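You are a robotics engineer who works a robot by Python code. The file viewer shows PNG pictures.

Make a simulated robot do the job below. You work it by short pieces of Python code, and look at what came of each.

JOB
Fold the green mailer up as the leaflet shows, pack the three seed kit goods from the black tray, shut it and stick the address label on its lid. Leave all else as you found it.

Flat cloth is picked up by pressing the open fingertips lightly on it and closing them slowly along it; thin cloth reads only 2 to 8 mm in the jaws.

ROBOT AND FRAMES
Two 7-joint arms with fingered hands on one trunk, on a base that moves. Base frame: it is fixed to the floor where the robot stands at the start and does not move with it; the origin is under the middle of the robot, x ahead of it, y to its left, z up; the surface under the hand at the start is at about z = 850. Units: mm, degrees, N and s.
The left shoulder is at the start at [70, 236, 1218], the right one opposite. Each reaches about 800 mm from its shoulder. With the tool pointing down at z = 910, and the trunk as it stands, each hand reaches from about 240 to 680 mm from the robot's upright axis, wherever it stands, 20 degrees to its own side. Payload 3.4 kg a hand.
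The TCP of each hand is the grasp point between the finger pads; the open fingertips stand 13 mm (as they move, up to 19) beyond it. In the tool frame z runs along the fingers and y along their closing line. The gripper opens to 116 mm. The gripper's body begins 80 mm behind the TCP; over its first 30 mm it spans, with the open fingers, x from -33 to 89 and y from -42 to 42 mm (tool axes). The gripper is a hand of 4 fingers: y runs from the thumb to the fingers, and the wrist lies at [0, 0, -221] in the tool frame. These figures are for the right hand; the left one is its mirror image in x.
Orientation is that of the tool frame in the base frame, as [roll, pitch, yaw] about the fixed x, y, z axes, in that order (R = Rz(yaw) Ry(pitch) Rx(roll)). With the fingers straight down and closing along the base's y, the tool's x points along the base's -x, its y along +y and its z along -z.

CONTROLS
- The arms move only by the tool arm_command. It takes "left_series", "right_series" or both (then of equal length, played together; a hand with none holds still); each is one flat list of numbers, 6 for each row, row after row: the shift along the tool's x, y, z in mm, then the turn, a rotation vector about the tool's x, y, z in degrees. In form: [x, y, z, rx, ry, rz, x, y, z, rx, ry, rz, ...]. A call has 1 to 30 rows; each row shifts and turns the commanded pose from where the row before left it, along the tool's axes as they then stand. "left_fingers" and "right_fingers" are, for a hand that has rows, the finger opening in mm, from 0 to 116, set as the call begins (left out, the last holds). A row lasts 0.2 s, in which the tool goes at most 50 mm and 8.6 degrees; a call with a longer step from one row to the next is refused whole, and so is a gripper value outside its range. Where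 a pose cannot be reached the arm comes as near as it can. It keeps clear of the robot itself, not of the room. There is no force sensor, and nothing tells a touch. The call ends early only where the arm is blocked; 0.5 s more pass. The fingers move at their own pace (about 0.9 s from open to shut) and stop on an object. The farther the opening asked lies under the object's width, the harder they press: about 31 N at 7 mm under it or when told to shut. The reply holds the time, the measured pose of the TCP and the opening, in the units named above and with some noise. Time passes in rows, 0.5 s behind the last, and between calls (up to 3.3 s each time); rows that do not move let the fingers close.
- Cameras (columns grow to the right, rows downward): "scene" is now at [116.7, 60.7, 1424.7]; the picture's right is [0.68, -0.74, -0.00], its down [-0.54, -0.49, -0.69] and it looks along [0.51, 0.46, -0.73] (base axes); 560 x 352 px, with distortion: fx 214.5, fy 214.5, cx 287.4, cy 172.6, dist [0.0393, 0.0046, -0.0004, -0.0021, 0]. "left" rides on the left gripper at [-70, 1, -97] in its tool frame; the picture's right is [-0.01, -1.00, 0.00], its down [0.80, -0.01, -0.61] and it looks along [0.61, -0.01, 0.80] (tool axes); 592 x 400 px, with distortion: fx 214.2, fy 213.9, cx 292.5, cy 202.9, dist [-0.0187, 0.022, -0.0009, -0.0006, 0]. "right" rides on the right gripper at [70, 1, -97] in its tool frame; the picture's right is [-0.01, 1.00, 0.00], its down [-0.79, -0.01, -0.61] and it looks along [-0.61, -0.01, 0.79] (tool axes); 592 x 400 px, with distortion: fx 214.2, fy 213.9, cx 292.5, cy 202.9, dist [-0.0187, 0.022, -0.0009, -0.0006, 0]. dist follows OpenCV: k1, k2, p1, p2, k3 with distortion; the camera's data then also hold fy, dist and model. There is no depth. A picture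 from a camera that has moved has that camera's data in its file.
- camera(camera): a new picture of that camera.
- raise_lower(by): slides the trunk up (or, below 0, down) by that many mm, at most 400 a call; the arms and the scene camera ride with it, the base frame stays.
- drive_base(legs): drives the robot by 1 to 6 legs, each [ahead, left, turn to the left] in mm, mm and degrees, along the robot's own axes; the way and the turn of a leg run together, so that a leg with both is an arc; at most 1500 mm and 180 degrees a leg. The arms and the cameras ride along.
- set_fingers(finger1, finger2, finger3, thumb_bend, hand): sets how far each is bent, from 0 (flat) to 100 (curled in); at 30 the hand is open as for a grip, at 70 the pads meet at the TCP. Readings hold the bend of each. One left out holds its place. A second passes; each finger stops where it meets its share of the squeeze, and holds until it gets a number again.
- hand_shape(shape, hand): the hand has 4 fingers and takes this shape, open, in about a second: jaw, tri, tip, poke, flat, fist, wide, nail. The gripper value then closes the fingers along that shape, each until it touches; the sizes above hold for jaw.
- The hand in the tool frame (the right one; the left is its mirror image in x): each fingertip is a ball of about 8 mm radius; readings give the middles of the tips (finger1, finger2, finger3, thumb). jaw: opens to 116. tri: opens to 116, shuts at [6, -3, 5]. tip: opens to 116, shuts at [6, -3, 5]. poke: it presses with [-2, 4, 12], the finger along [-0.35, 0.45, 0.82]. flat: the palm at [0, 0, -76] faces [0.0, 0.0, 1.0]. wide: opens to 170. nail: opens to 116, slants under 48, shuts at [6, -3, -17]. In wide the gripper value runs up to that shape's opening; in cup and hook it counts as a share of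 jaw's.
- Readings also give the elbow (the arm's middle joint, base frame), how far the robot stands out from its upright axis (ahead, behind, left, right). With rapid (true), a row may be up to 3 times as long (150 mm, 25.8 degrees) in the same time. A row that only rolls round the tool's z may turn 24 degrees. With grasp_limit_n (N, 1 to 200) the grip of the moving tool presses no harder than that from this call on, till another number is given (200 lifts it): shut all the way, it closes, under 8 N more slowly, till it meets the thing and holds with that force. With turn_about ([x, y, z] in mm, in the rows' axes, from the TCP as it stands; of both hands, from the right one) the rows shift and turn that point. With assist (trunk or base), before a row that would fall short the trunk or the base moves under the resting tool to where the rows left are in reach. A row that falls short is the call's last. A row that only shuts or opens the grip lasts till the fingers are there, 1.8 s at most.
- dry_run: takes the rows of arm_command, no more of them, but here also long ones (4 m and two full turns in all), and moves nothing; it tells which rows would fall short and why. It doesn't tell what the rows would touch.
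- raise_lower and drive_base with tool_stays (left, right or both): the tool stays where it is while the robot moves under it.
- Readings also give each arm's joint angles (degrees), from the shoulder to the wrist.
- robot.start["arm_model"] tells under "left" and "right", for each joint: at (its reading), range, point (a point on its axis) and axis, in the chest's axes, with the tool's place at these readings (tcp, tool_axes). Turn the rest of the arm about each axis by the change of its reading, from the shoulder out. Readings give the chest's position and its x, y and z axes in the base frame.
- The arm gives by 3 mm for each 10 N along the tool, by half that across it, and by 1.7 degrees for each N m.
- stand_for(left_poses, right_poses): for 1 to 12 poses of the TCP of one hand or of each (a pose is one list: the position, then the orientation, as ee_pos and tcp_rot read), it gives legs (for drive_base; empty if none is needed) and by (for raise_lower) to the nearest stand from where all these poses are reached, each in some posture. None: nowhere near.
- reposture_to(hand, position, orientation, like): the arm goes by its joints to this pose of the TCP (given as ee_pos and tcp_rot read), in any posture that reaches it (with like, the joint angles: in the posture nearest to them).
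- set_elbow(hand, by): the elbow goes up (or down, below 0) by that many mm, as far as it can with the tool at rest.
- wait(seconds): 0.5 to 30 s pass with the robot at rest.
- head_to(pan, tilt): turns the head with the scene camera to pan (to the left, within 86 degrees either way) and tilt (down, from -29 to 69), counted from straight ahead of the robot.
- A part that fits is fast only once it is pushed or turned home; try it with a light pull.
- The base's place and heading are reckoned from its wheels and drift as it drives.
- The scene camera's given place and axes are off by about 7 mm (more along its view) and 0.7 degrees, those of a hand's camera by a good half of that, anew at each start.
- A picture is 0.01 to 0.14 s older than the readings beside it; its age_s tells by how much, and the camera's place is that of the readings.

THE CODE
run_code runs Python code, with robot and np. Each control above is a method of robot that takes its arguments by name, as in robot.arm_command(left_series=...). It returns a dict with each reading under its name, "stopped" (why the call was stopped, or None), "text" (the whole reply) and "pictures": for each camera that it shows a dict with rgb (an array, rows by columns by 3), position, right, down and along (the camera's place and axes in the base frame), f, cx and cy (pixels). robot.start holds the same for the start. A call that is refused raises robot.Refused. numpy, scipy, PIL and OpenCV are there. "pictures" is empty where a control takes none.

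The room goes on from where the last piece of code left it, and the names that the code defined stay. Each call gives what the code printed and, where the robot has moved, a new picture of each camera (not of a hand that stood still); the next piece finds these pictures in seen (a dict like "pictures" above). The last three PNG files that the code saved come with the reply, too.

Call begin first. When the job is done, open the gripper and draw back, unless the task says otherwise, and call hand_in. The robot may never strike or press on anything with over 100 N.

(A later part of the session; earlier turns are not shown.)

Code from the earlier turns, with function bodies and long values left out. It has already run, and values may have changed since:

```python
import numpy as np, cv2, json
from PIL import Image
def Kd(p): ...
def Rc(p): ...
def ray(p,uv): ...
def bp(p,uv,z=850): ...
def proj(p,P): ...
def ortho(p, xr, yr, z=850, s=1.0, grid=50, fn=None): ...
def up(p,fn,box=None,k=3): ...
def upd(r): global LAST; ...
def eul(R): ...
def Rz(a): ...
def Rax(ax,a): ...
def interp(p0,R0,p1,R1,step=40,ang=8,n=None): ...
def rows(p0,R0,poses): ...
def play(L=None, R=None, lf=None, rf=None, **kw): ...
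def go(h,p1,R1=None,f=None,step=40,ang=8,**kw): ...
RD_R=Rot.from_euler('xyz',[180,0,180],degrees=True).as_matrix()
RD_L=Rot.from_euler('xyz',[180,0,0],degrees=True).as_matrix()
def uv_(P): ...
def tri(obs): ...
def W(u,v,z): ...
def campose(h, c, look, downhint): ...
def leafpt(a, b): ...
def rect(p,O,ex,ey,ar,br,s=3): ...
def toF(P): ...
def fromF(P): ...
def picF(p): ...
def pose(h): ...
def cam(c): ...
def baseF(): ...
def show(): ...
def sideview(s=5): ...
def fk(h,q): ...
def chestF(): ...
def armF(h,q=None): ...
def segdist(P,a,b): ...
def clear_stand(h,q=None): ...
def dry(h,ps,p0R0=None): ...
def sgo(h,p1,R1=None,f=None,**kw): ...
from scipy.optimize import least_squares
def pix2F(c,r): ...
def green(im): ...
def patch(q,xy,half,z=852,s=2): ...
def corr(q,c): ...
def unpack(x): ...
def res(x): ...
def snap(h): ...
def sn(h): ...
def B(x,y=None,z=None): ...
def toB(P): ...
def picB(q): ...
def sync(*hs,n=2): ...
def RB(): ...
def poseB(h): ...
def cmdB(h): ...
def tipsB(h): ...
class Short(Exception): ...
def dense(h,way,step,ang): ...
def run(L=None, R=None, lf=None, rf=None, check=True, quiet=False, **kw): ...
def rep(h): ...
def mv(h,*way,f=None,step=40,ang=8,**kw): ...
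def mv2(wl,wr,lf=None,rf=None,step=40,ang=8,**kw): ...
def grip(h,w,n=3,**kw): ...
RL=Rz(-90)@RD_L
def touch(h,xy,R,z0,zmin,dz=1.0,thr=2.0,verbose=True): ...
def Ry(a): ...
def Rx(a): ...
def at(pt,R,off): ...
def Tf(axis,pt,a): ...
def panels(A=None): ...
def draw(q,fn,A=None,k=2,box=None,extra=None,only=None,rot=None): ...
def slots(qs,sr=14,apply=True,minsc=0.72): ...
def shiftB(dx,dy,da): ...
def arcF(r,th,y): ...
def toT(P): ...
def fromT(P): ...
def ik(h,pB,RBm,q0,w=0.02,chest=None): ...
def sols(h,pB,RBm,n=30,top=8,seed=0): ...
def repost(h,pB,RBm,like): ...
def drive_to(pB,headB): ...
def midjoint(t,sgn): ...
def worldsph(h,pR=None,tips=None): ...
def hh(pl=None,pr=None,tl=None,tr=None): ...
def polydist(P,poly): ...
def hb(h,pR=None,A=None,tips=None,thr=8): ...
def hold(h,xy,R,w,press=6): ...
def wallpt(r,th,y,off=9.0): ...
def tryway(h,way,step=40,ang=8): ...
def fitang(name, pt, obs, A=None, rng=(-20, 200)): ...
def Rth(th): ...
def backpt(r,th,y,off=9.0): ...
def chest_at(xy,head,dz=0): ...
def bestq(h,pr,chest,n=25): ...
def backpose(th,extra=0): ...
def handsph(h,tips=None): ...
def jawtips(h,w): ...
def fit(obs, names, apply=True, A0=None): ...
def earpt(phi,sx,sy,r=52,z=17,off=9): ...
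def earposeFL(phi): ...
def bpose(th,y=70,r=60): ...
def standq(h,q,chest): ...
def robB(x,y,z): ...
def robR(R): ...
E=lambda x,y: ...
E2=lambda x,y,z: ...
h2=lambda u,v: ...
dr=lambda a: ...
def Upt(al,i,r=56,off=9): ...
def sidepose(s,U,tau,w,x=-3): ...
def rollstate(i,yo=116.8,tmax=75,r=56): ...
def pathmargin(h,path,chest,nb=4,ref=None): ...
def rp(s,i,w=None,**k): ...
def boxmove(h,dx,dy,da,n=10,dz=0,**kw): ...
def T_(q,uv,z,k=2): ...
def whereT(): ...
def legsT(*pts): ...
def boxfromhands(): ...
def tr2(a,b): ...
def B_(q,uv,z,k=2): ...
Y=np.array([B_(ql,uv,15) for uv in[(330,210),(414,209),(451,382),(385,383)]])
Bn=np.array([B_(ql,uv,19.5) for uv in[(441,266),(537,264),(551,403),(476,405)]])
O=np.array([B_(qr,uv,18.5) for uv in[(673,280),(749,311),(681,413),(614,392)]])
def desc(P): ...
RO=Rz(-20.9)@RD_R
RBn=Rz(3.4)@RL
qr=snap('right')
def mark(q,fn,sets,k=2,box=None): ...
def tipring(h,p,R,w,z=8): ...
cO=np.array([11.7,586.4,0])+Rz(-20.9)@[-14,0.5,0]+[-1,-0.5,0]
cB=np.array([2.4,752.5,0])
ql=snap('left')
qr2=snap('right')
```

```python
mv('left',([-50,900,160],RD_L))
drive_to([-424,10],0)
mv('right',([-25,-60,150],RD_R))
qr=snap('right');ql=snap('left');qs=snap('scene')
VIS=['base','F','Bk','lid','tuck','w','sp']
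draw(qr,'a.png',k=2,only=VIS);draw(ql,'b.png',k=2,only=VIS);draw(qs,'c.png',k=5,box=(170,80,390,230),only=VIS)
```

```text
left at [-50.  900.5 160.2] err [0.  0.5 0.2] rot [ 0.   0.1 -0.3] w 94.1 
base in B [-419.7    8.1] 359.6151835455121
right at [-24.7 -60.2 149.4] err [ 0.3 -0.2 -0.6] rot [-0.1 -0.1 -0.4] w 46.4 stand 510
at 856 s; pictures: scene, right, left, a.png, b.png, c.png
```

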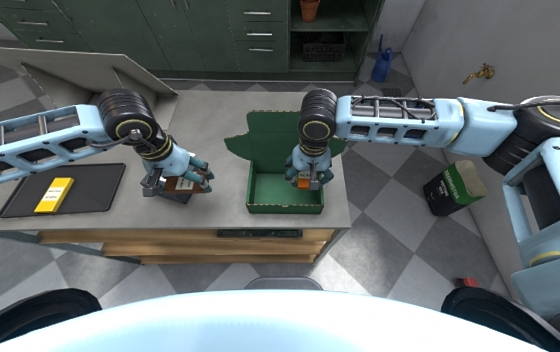

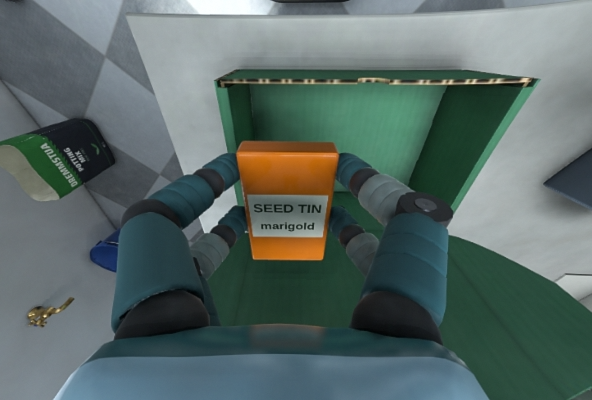

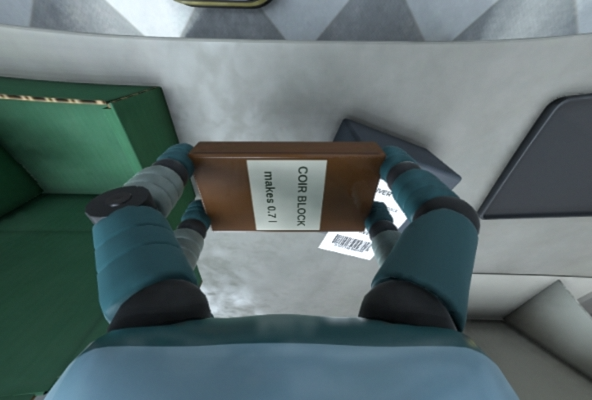

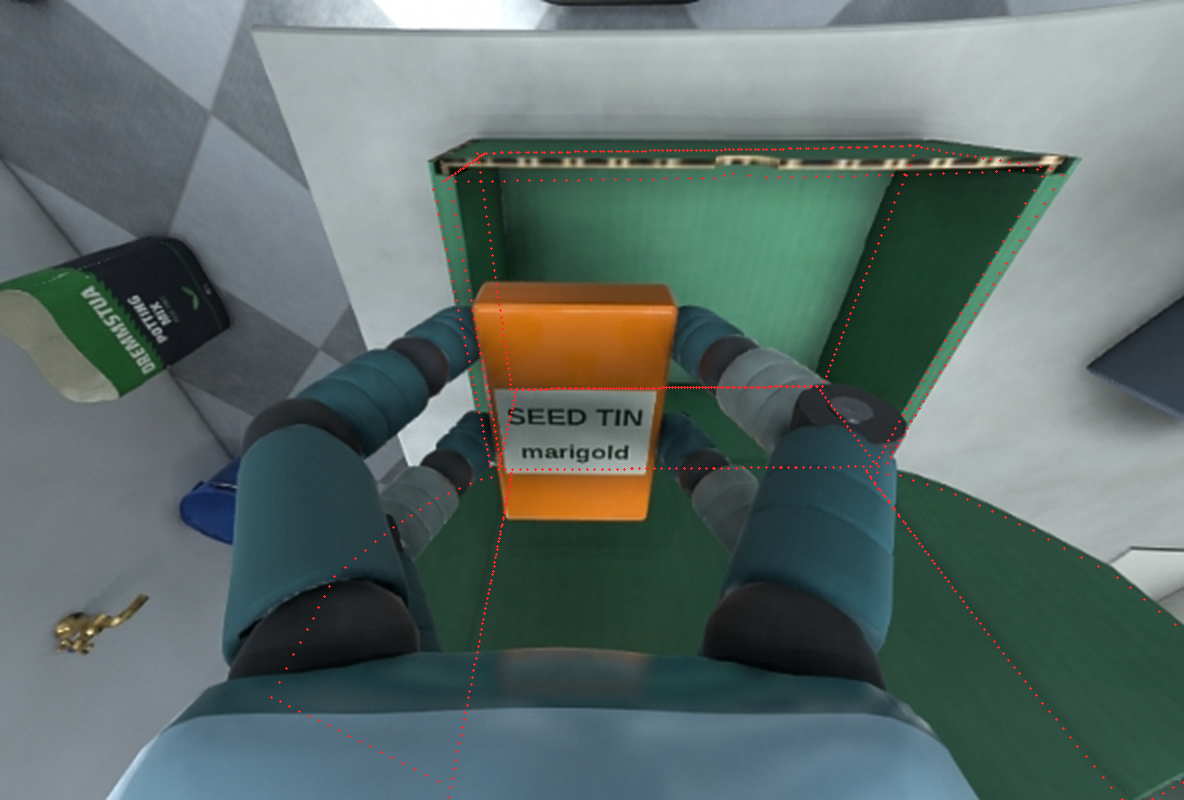

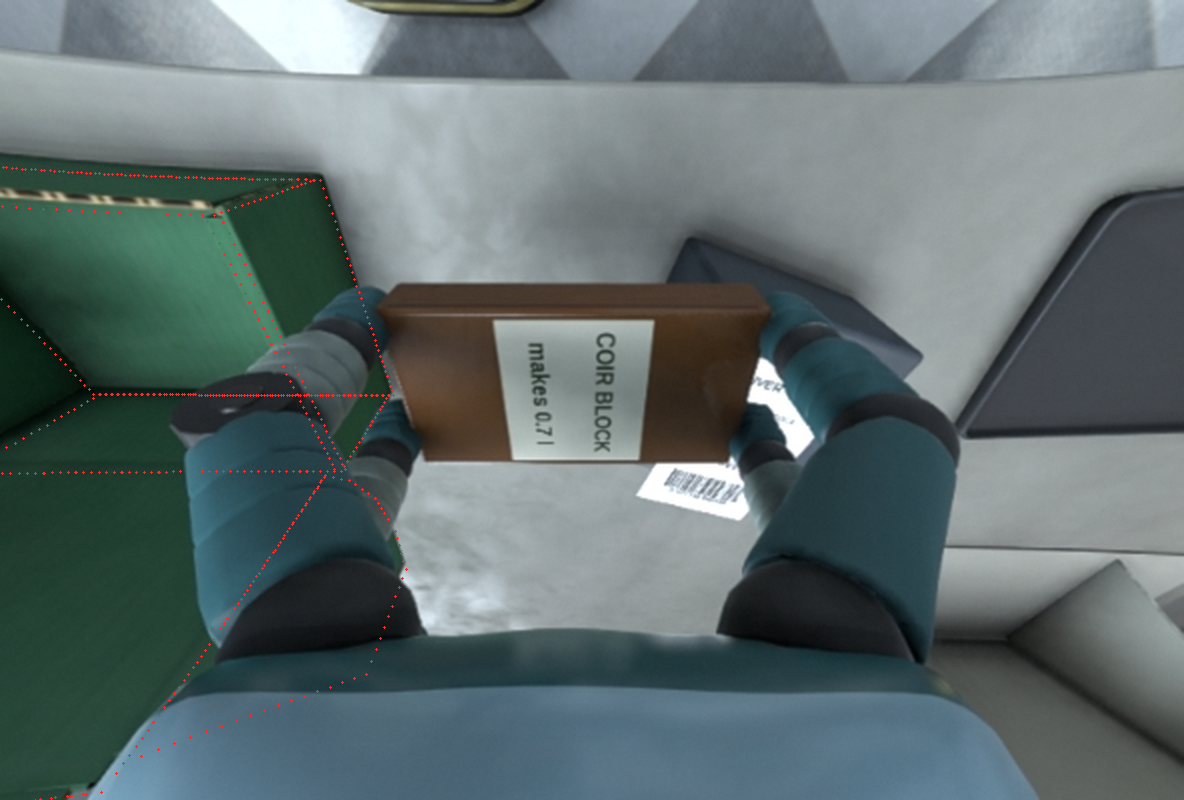

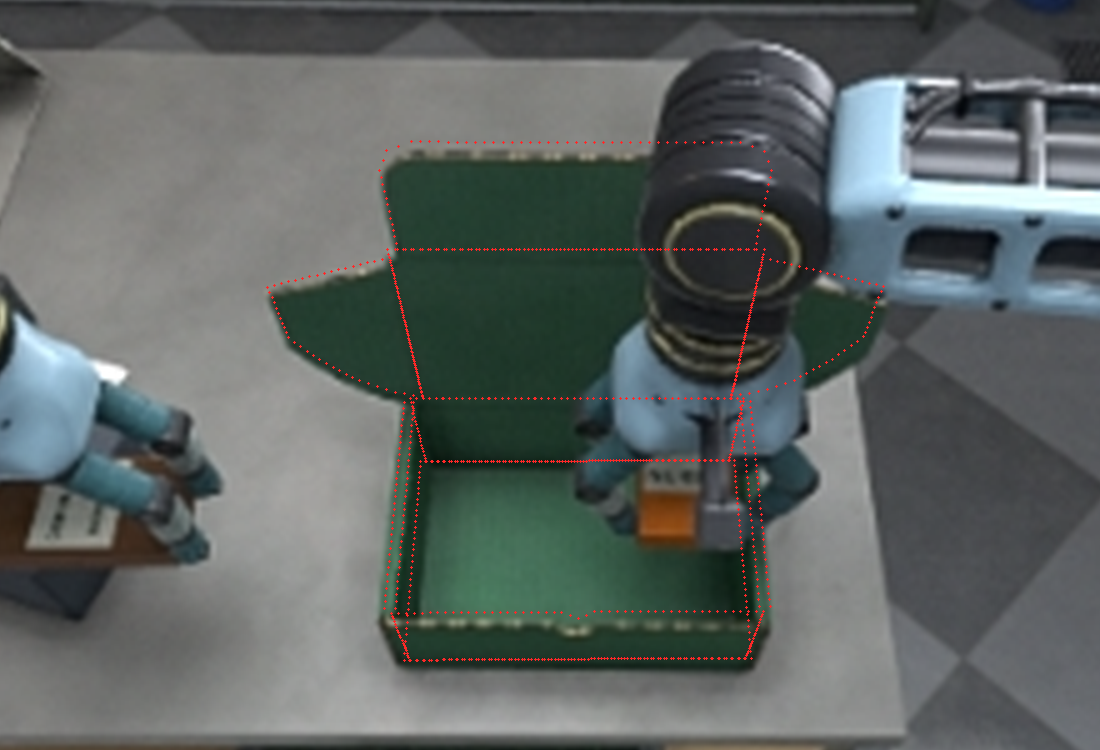

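```python
def reloc(obs,apply=True):
    def f(x):
        return np.concatenate([proj(q,B(Rz(x[2])@np.array(P,float)+[x[0],x[1],0]))[0]-np.array(h2(*uv)) for q,P,uv in obs])
    s=least_squares(f,[0,0,0],loss='soft_l1'); print('shift',s.x.round(1),'res',s.fun.round(1))
    if apply: shiftB(*s.x)
TL,TR,BL,BR=(-73.5,108.3,79.3),(-73.5,-108.3,79.3),(-73,108.3,0),(-73,-108.3,0)
reloc([(qr,TR,(430,160)),(qr,TL,(1080,158)),(qr,BR,(470,139)),(qr,BL,(922,139)),(ql,BL,(324,174)),(ql,TL,(224,206))])
P=(np.array([-5,-36,21.]),RD_R)
print(hb('right',P,None,jawtips('right',62),thr=12))
mv('right',([-6,-36,140],RD_R),([-6,-36,35],RD_R),step=25)
mv('right',([-6,-36,21],RD_R),step=5)
up(snap('right'),'a.png',None,2)
```

```text
shift [-2.7  0.1 -1. ] res [-0.3  0.3 -0.1 -0.4  3.6 -0.5  0.2 -0.1  0.2  0.1 -0.8  1.1]
box {'c': array([956.6, -28.8, 847. ]), 'a': np.float64(-195.10248058528765)}
base:3(2) lid:10(34) eFR:4(23) eBR:4(22) sR:8(22) spR:10(12) iR:2(22) table:6(0)
right at [ -5.9 -35.7  34.7] err [ 0.1  0.3 -0.3] rot [-0.  -0.   0.1] w 46.4 stand 475
right at [ -5.6 -35.4  18.9] err [ 0.4  0.6 -2.1] rot [ 0.  -0.1  0.1] w 46.4 stand 477
at 860 s; pictures: scene, right, a.png
```

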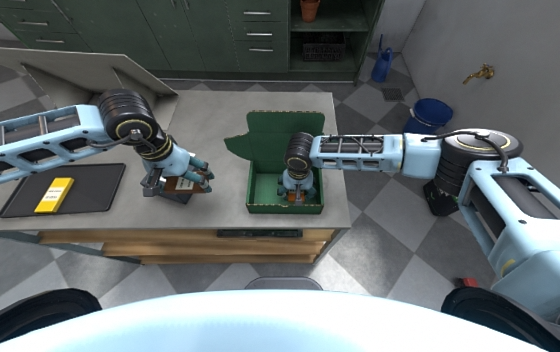

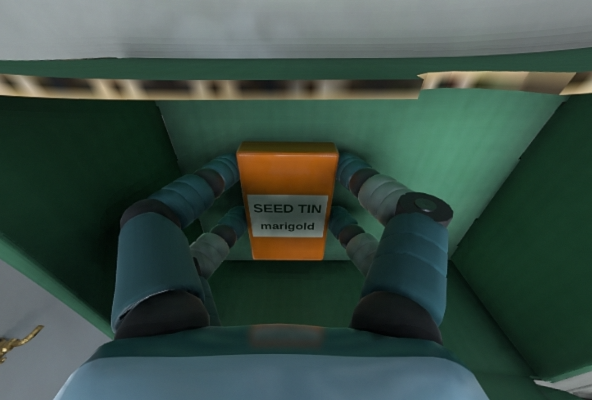

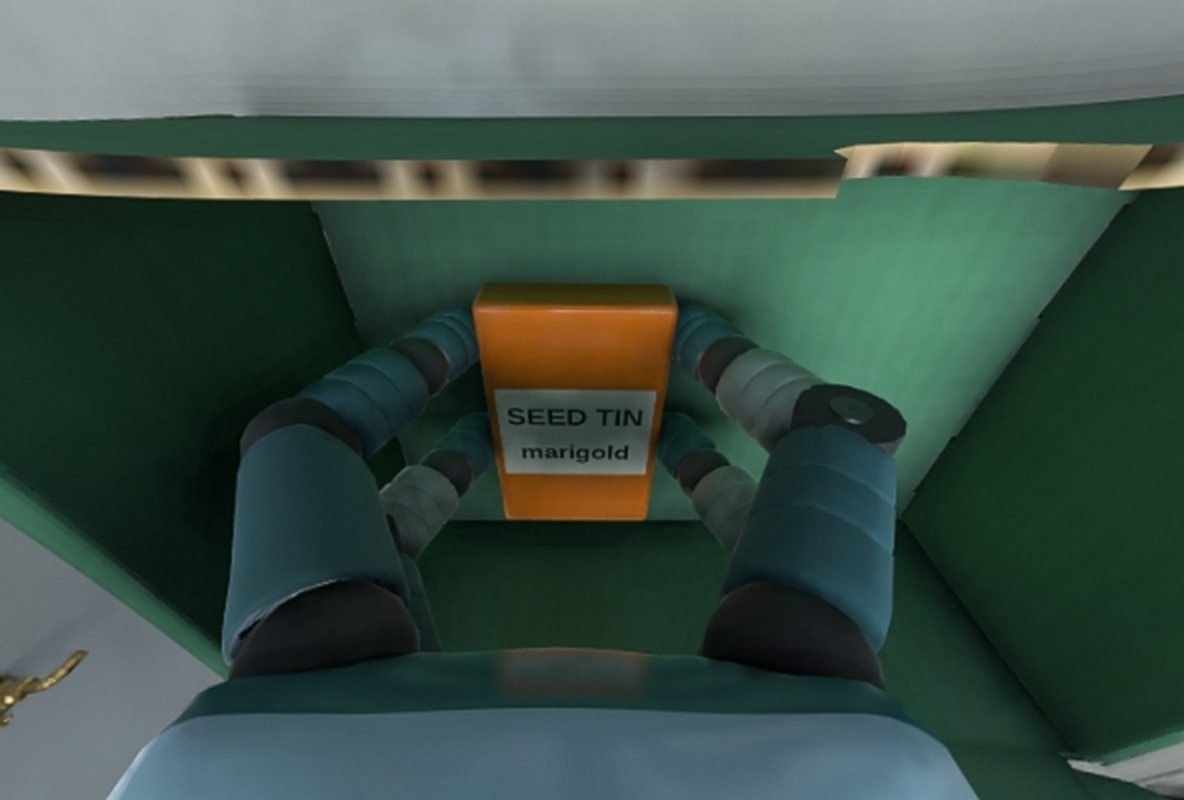

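```python
grip('right',59,n=4)
mv('right',([-6,-36,40],RD_R),step=8); mv('right',([-8,-36,130],RD_R),step=30)
qr=snap('right'); up(qr,'a.png',None,2)
mv('right',([-55,-60,160],RD_R))
drive_to([-424,700],0)
qr=snap('right'); rep('right'); rep('left'); mark(qr,'b.png',[(Y,(255,0,255))],2)
```

```text
right at [ -5.2 -36.4  19.9] err [ 0.8 -0.4 -1.1] rot [ 0.  -0.1  0.1] w 59.5 stand 477
right at [ -5.9 -36.8  38.8] err [ 0.1 -0.8 -1.2] rot [ 0.  -0.1  0.1] w 59.5 stand 475
right at [ -9.5 -36.8 129. ] err [-1.5 -0.8 -1. ] rot [ 0.  -0.1  0. ] w 59.5 stand 481
right at [-54.7 -59.7 158.5] err [ 0.3  0.3 -1.5] rot [ 0.1 -0.2  0. ] w 59.5 stand 527
base in B [-431.9  696.6] 360.0024805852876
right at [-63.8 632.9 159.1] err [-0.  -0.1  0. ] rot [0. 0. 0.] w 59.5 stand 291
left at [-53.6 939.7 159.1] err [ 0.  -0.1  0. ] rot [ 0.  0. -0.] w 94.5
at 871 s; pictures: scene, right, left, a.png, b.png
```

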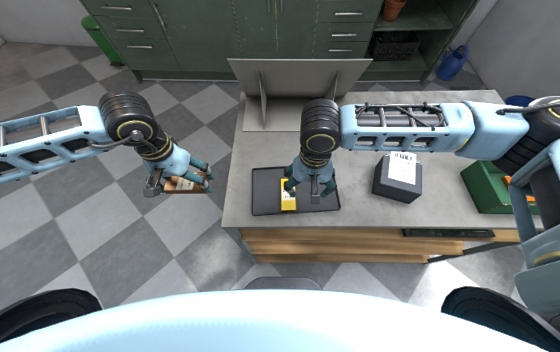

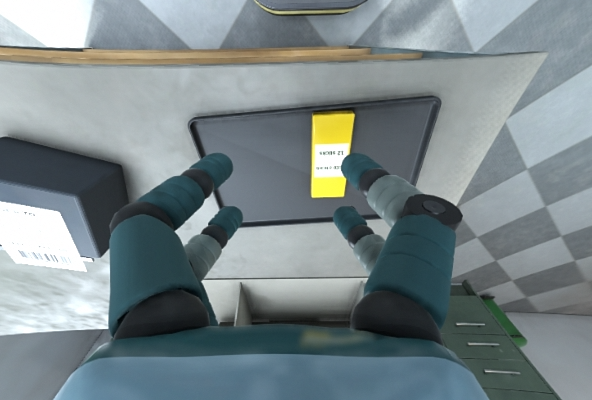

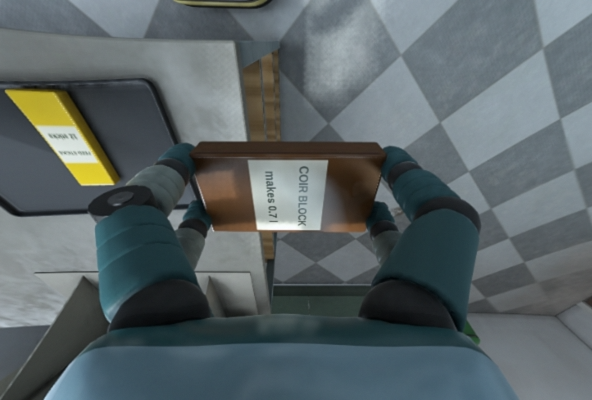

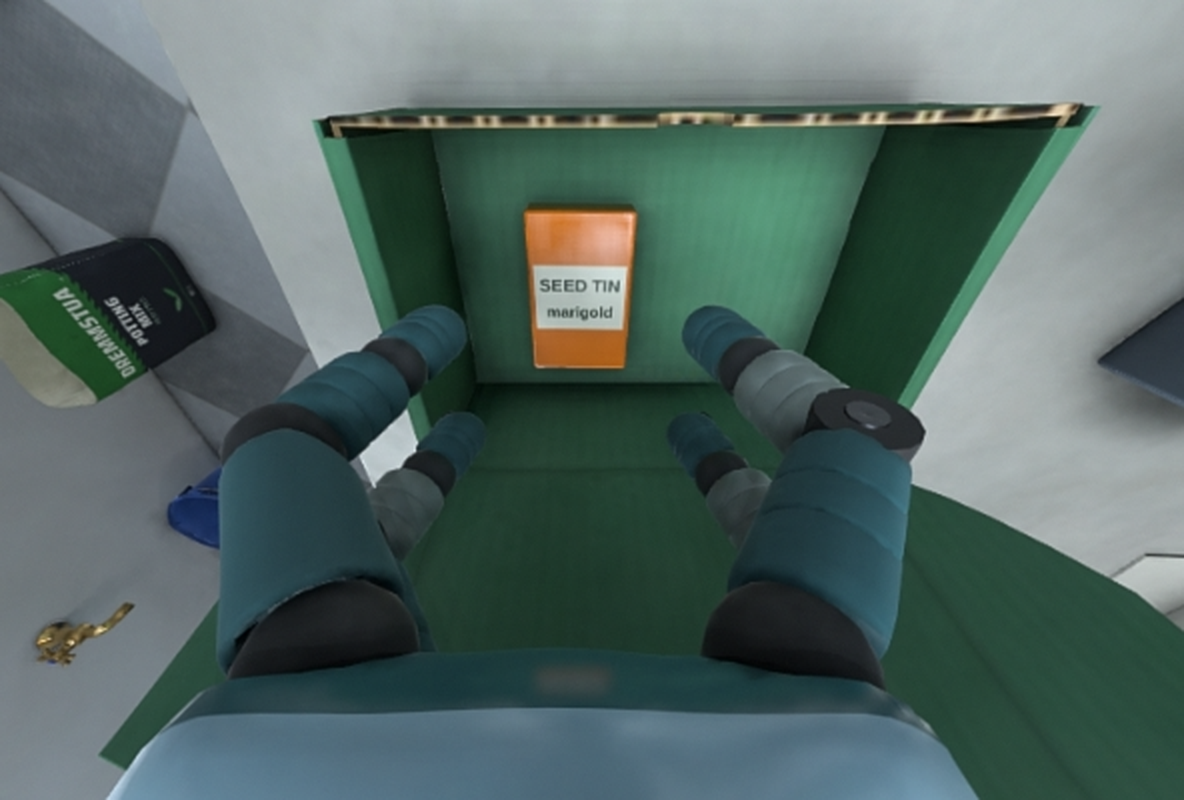

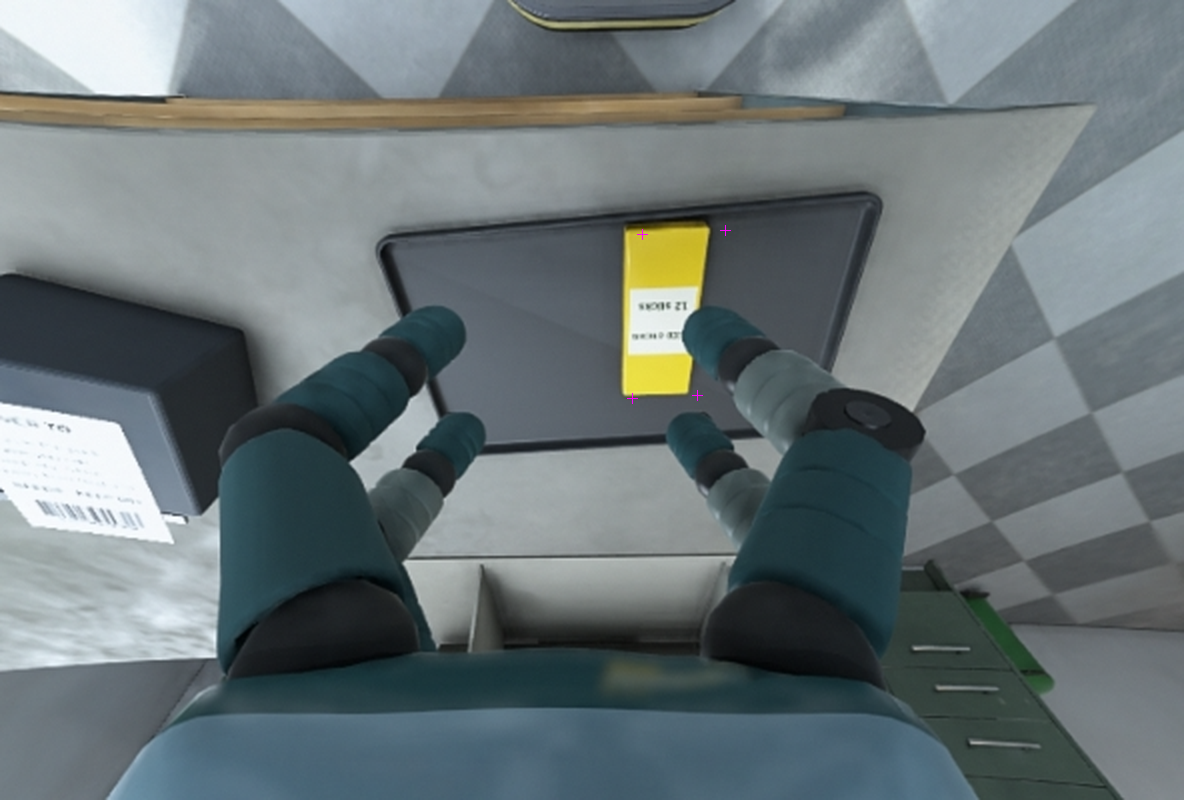

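```python
Y=np.array([B_(qr,uv,15) for uv in[(627,229),(710,226),(689,393),(624,395)]]); c,a=desc(Y)
RY=Rz(a)@RD_R; cY=np.array([c[0],c[1],0])+Rz(a)@[-12,0,0]
mv('right',(cY+[0,0,120],RY),(cY+[0,0,60],RY),f=62)
qr=snap('right'); mark(qr,'a.png',[(Y,(0,0,255)),(tipring('right',cY,RY,62),(255,0,255))],3,(130,20,470,300))
```

```text
[-17.9 683.1  15. ] L 110.2 W 44.8 ang 1.4
right at [-29.8 683.4  59.6] err [ 0.2  0.6 -0.4] rot [ 0.1 -0.2  0.1] w 61.1 stand 251
at 873 s; pictures: scene, right, a.png
```

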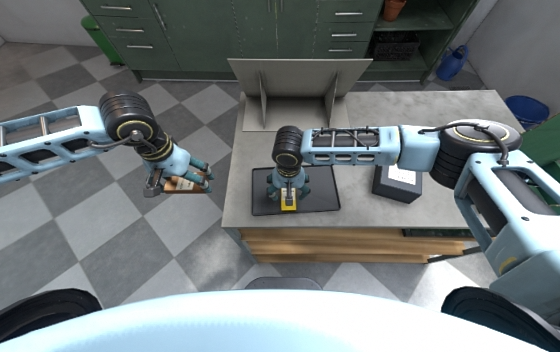

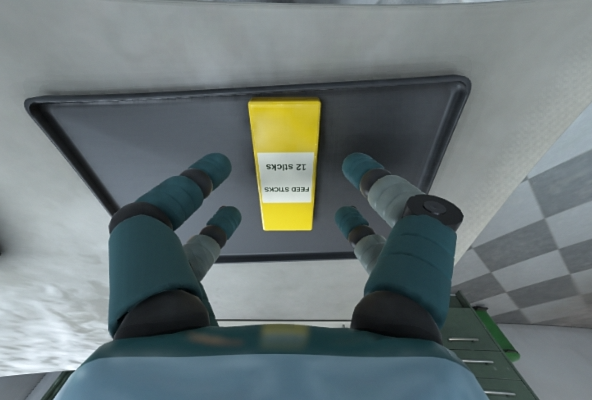

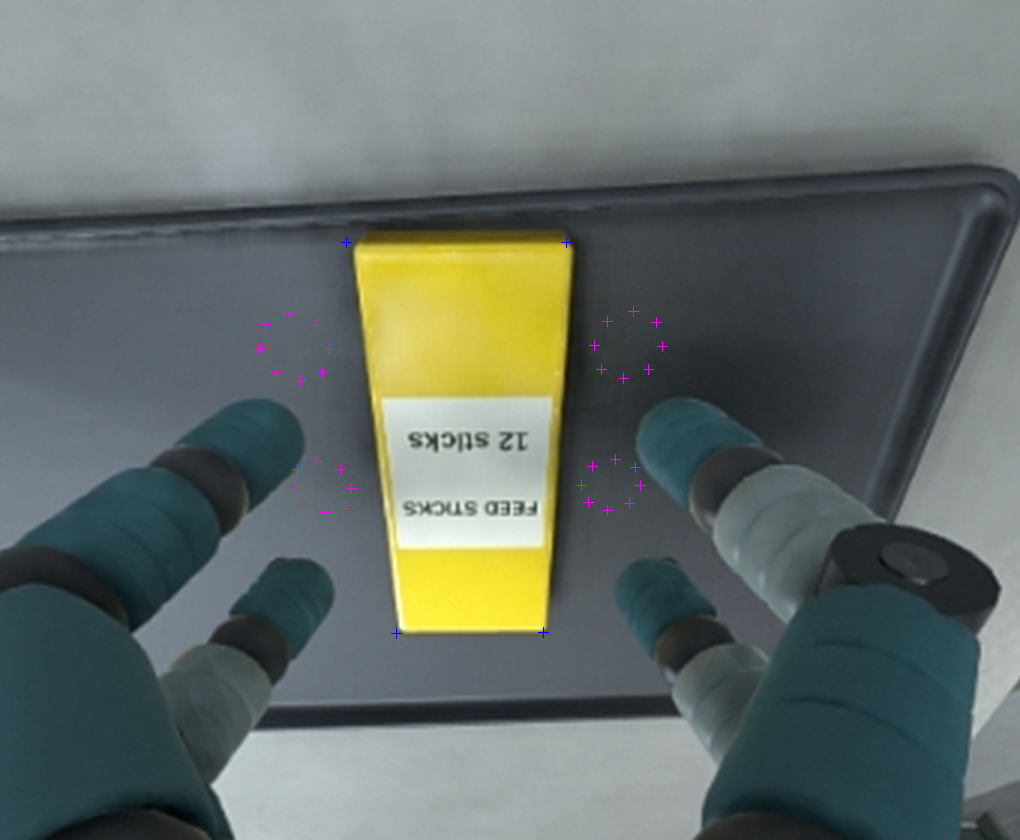

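```python
cY=cY+[0,0.7,0]
mv('right',(cY+[0,0,32],RY),(cY+[0,0,20.5],RY),step=8)
grip('right',22,n=5,grasp_limit_n=14); print(tipsB('right').round(1).tolist())
GY=poseB('right')
mv('right',(cY+[0,0,40],RY),step=7); 
up(snap('right'),'a.png',None,2)
mv('right',([-40,680,120],RY),([-62,640,160],RD_R),step=30)
```

```text
right at [-29.8 684.9  20.8] err [0.2 1.3 0.3] rot [ 0.  -0.1  0.1] w 61.1 stand 253
right at [-29.8 684.8  21. ] err [0.1 1.2 0.5] rot [ 0.1 -0.1  0.1] w 39.7 stand 252
[[-49.2, 712.1, 15.7], [-11.6, 712.3, 17.0], [-11.0, 657.2, 16.9], [-48.1, 656.8, 16.3]]
right at [-31.  683.7  39.9] err [-1.   0.2 -0.1] rot [ 0.  -0.1  0.1] w 39.7 stand 251
right at [-62.4 640.8 159.8] err [-0.4  0.8 -0.2] rot [ 0.2 -0.1  0. ] w 39.7 stand 289
at 879 s; pictures: scene, right, a.png
```

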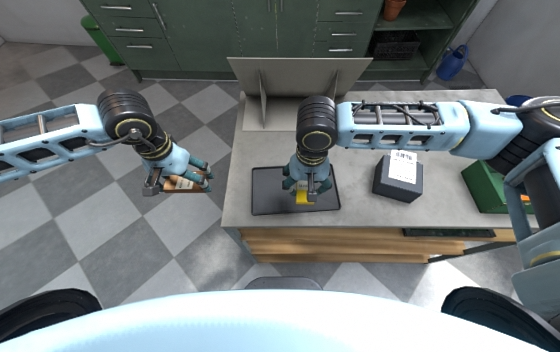

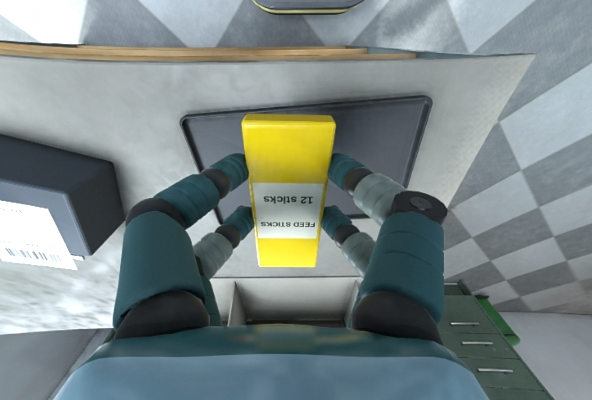

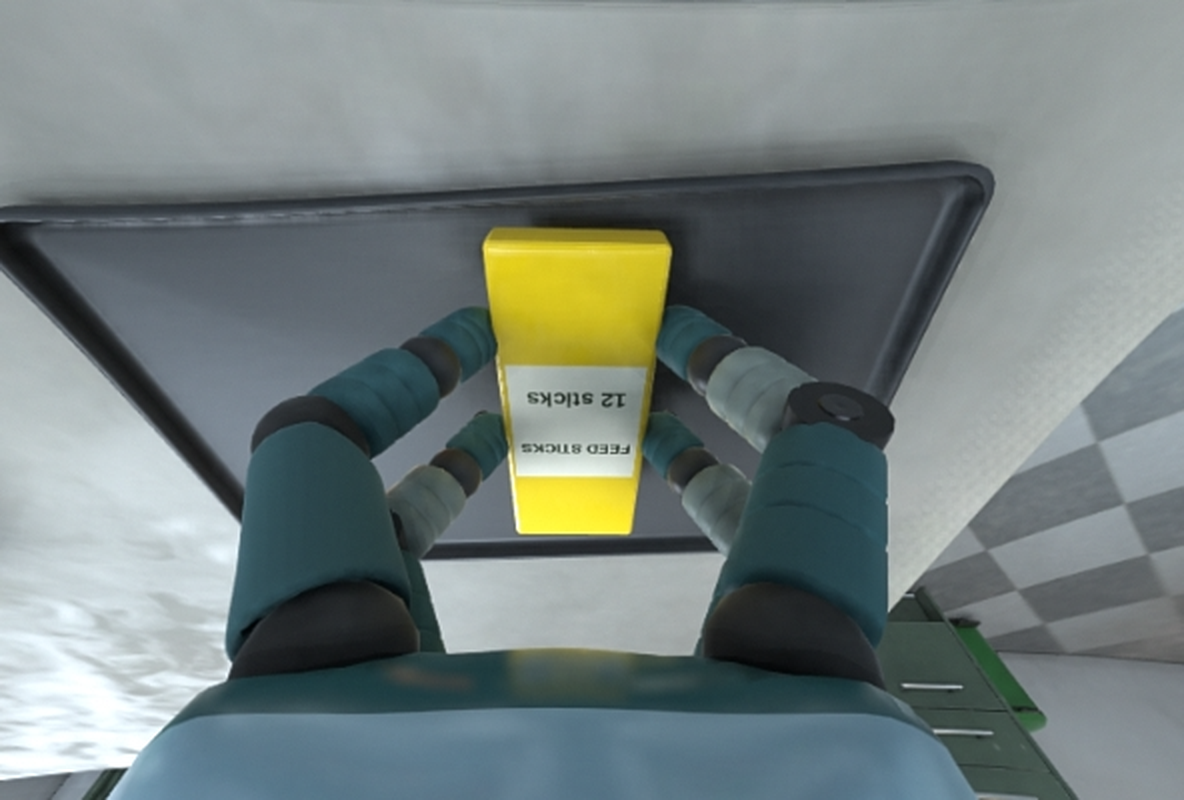

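```python
drive_to([-420,10],0)
mv('right',([-28,10,150],RD_R))
qr=snap('right');ql=snap('left')
draw(qr,'a.png',k=2,only=VIS);draw(ql,'b.png',k=2,only=VIS)
```

```text
base in B [-408.1    5.5] 359.9024805852876
right at [-26.8   7.6 150.2] err [ 1.2 -2.4  0.2] rot [-0.3  0.1  0. ] w 39.7 stand 457
at 885 s; pictures: scene, right, left, a.png, b.png
```

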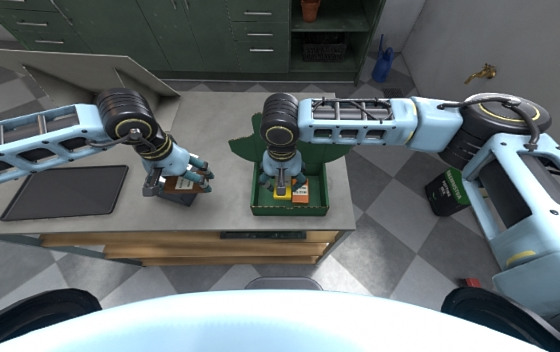

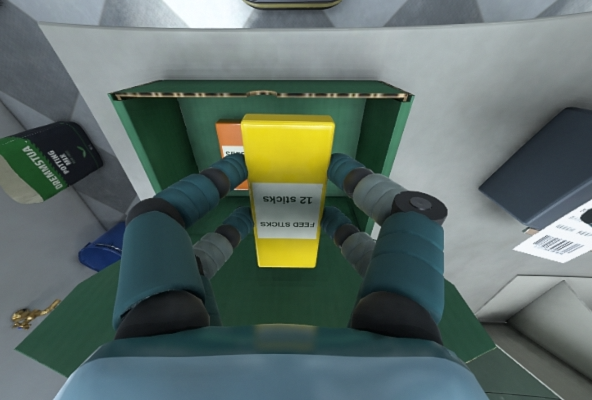

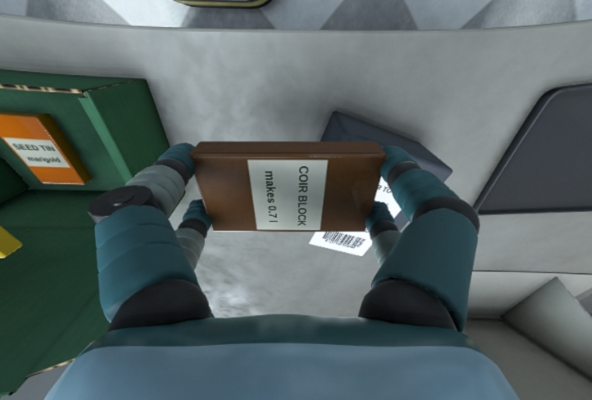

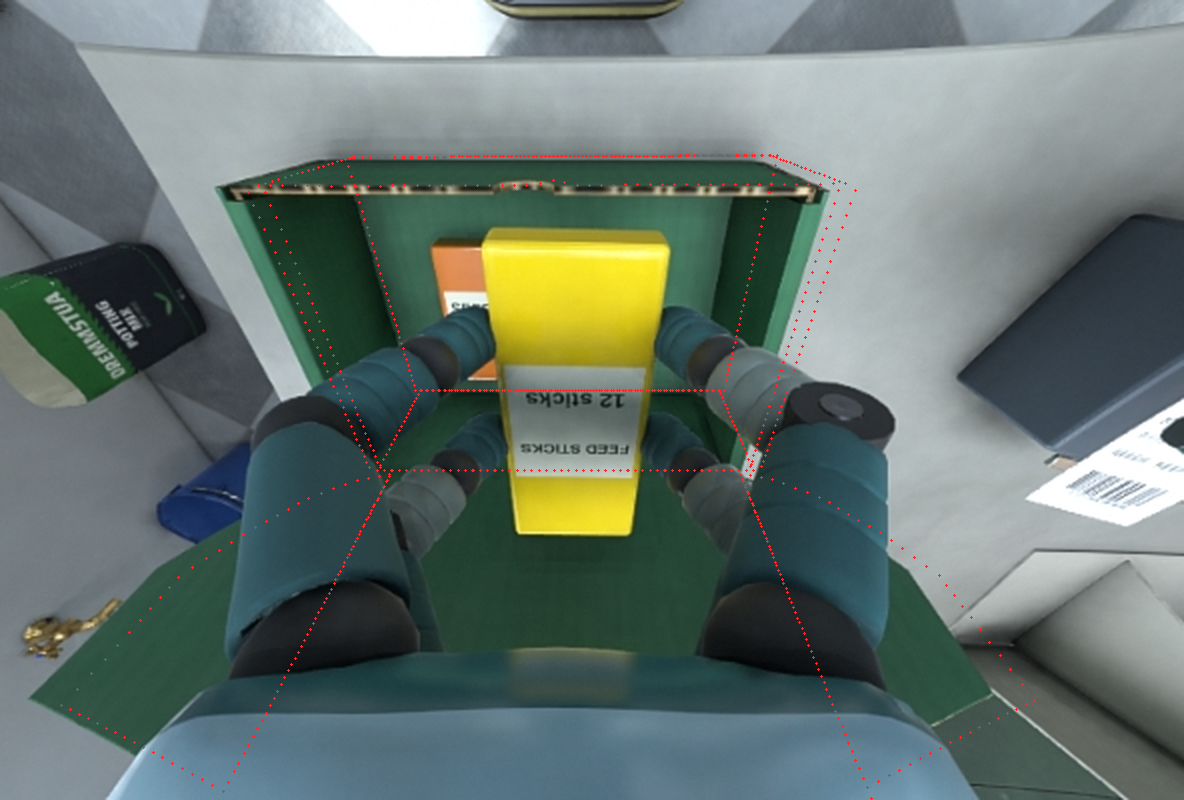

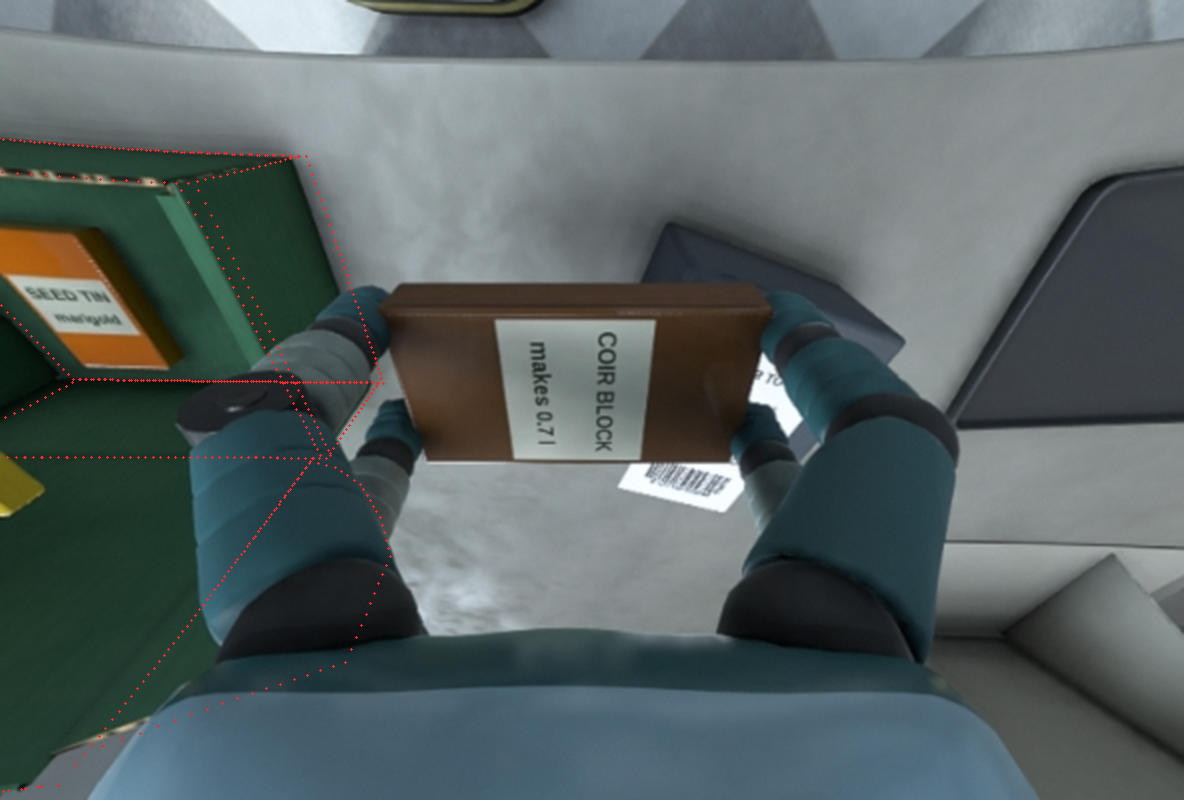

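```python
reloc([(qr,TR,(216,187)),(qr,TL,(830,190)),(qr,BR,(330,160)),(qr,BL,(762,160)),(ql,BL,(292,158)),(ql,TL,(174,183))])
print('tin',[B_(ql,uv,17).tolist() for uv in[(72,230),(168,367),(85,365)]],B_(qr,(431,245),17))
mv('right',([-4,37,140],RD_R),([-4,37,45],RD_R),step=25)
up(snap('right'),'a.png',None,2)
mv('right',([-4,37,20],RD_R),step=5)
up(snap('right'),'b.png',None,2)
```

```text
shift [ 3.  -9.4 -0.1] res [ 0.6  0.3  0.6 -1.  -1.1 -0.5 -1.7 -0.7  0.3  0.5 -0.1  2. ]
box {'c': array([956.1, -19. , 847. ]), 'a': np.float64(-195.2205757672236)}
tin [[-38.2, -8.5, 17.0], [46.4, -11.6, 17.0], [46.0, -61.5, 17.0]] [-35.9 -59.7  17. ]
right at [-4.4 35.9 45.1] err [-0.4 -1.1  0.1] rot [-0.2  0.1  0.1] w 39.7 stand 421
right at [-3.3 36.  20.1] err [ 0.7 -1.   0.1] rot [-0.2  0.1  0.1] w 39.7 stand 421
at 888 s; pictures: scene, right, a.png, b.png
```

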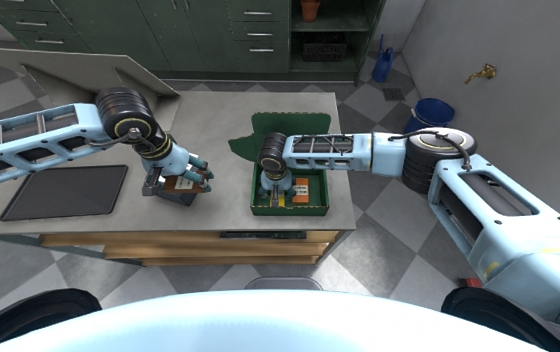

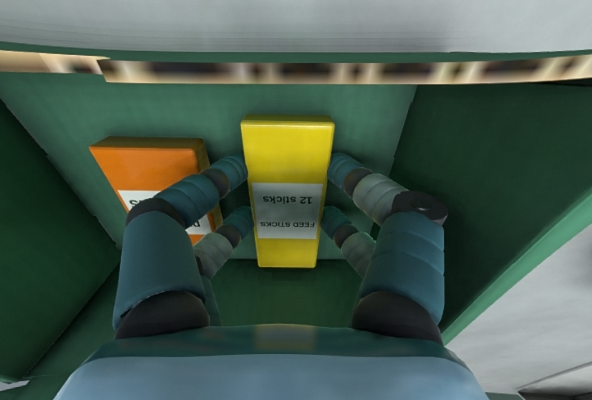

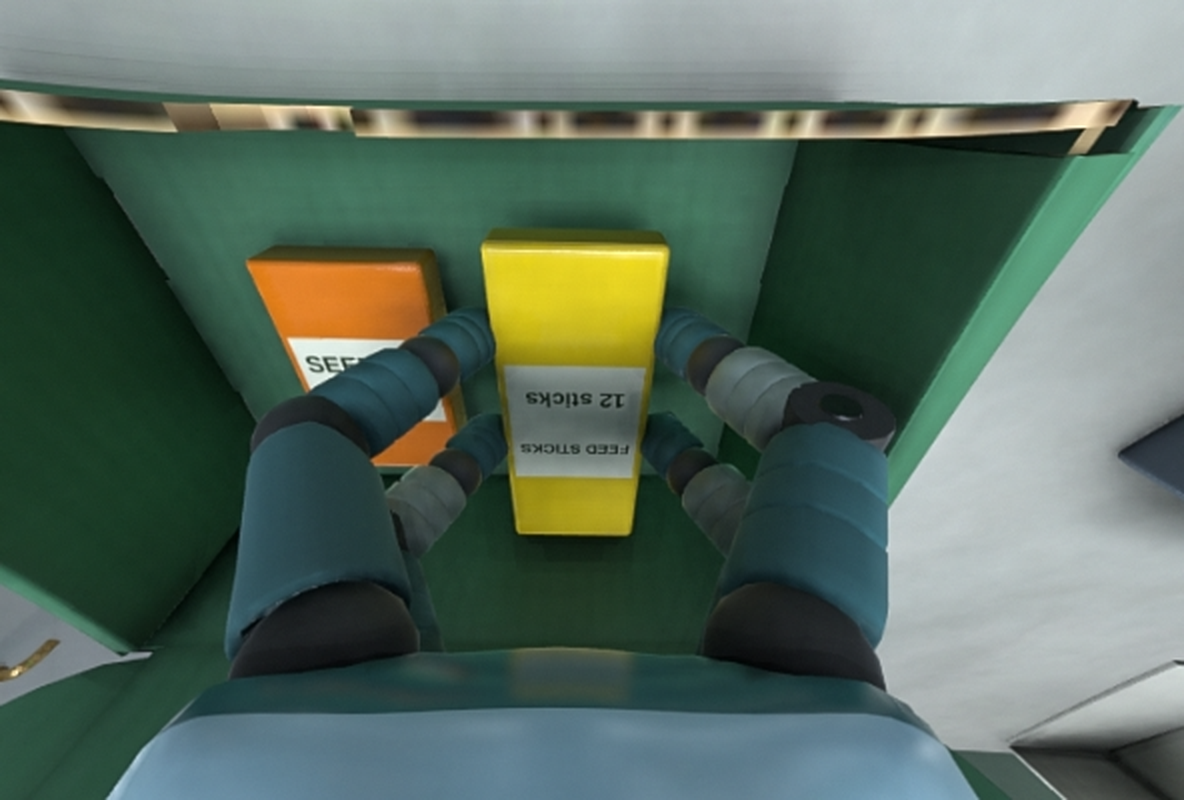

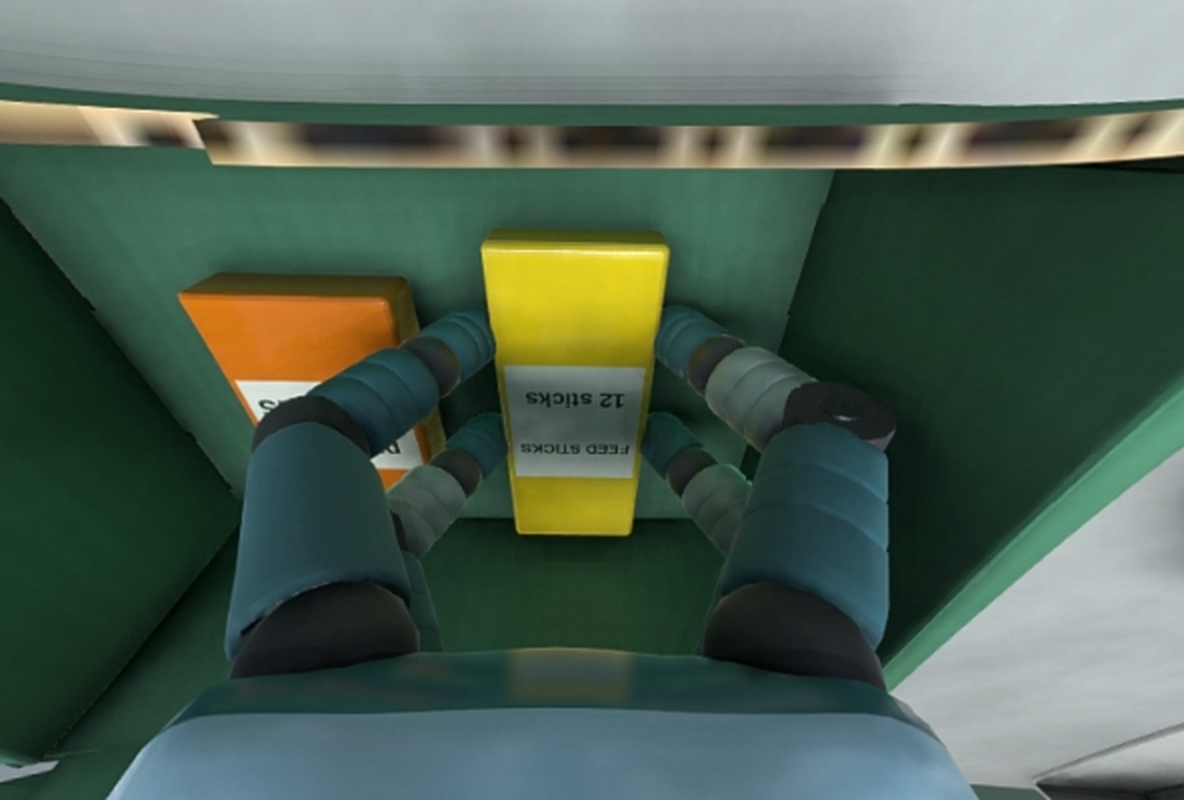

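```python
mv('right',([-4,37,19],RD_R),step=5,quiet=True)
grip('right',51,n=4)
mv('right',([-4,37,40],RD_R),step=8); mv('right',([-8,36,130],RD_R),([-45,-80,150],RD_R),([-50,-220,150],RD_R),step=30)
mv('left',([-30,100,150],RD_L),([-2,-2,135],RD_L),step=30)
up(snap('left'),'a.png',None,2)
print(hb('left',(np.array([-2,-2,36.]),RD_L),None,jawtips('left',108),thr=15))
mv('left',([-2,-2,55],RD_L),step=20); mv('left',([-2,-2,36],RD_L),step=5)
up(snap('left'),'b.png',None,2)
```

```text
right at [-4.7 35.6 18.4] err [-0.7 -1.4 -0.6] rot [-0.2 -0.   0.1] w 49.6 stand 421
right at [-3.8 36.  39.8] err [ 0.2 -1.  -0.2] rot [-0.1 -0.   0.1] w 50.5 stand 420
right at [ -49.6 -221.   150.2] err [ 0.4 -1.   0.2] rot [-0.1  0.1  0.1] w 50.5 stand 672
left at [ -1.6  -4.5 135.3] err [ 0.4 -2.5  0.3] rot [0.3 0.2 0.2] w 94.9 
lid:7(34)
left at [-2.  -4.8 54.7] err [-0.  -2.8 -0.3] rot [0.2 0.2 0.2] w 94.8 
left at [-1.9 -3.8 36.9] err [ 0.1 -1.8  0.9] rot [0.1 0.1 0.1] w 94.8
at 901 s; pictures: scene, right, left, a.png, b.png
```

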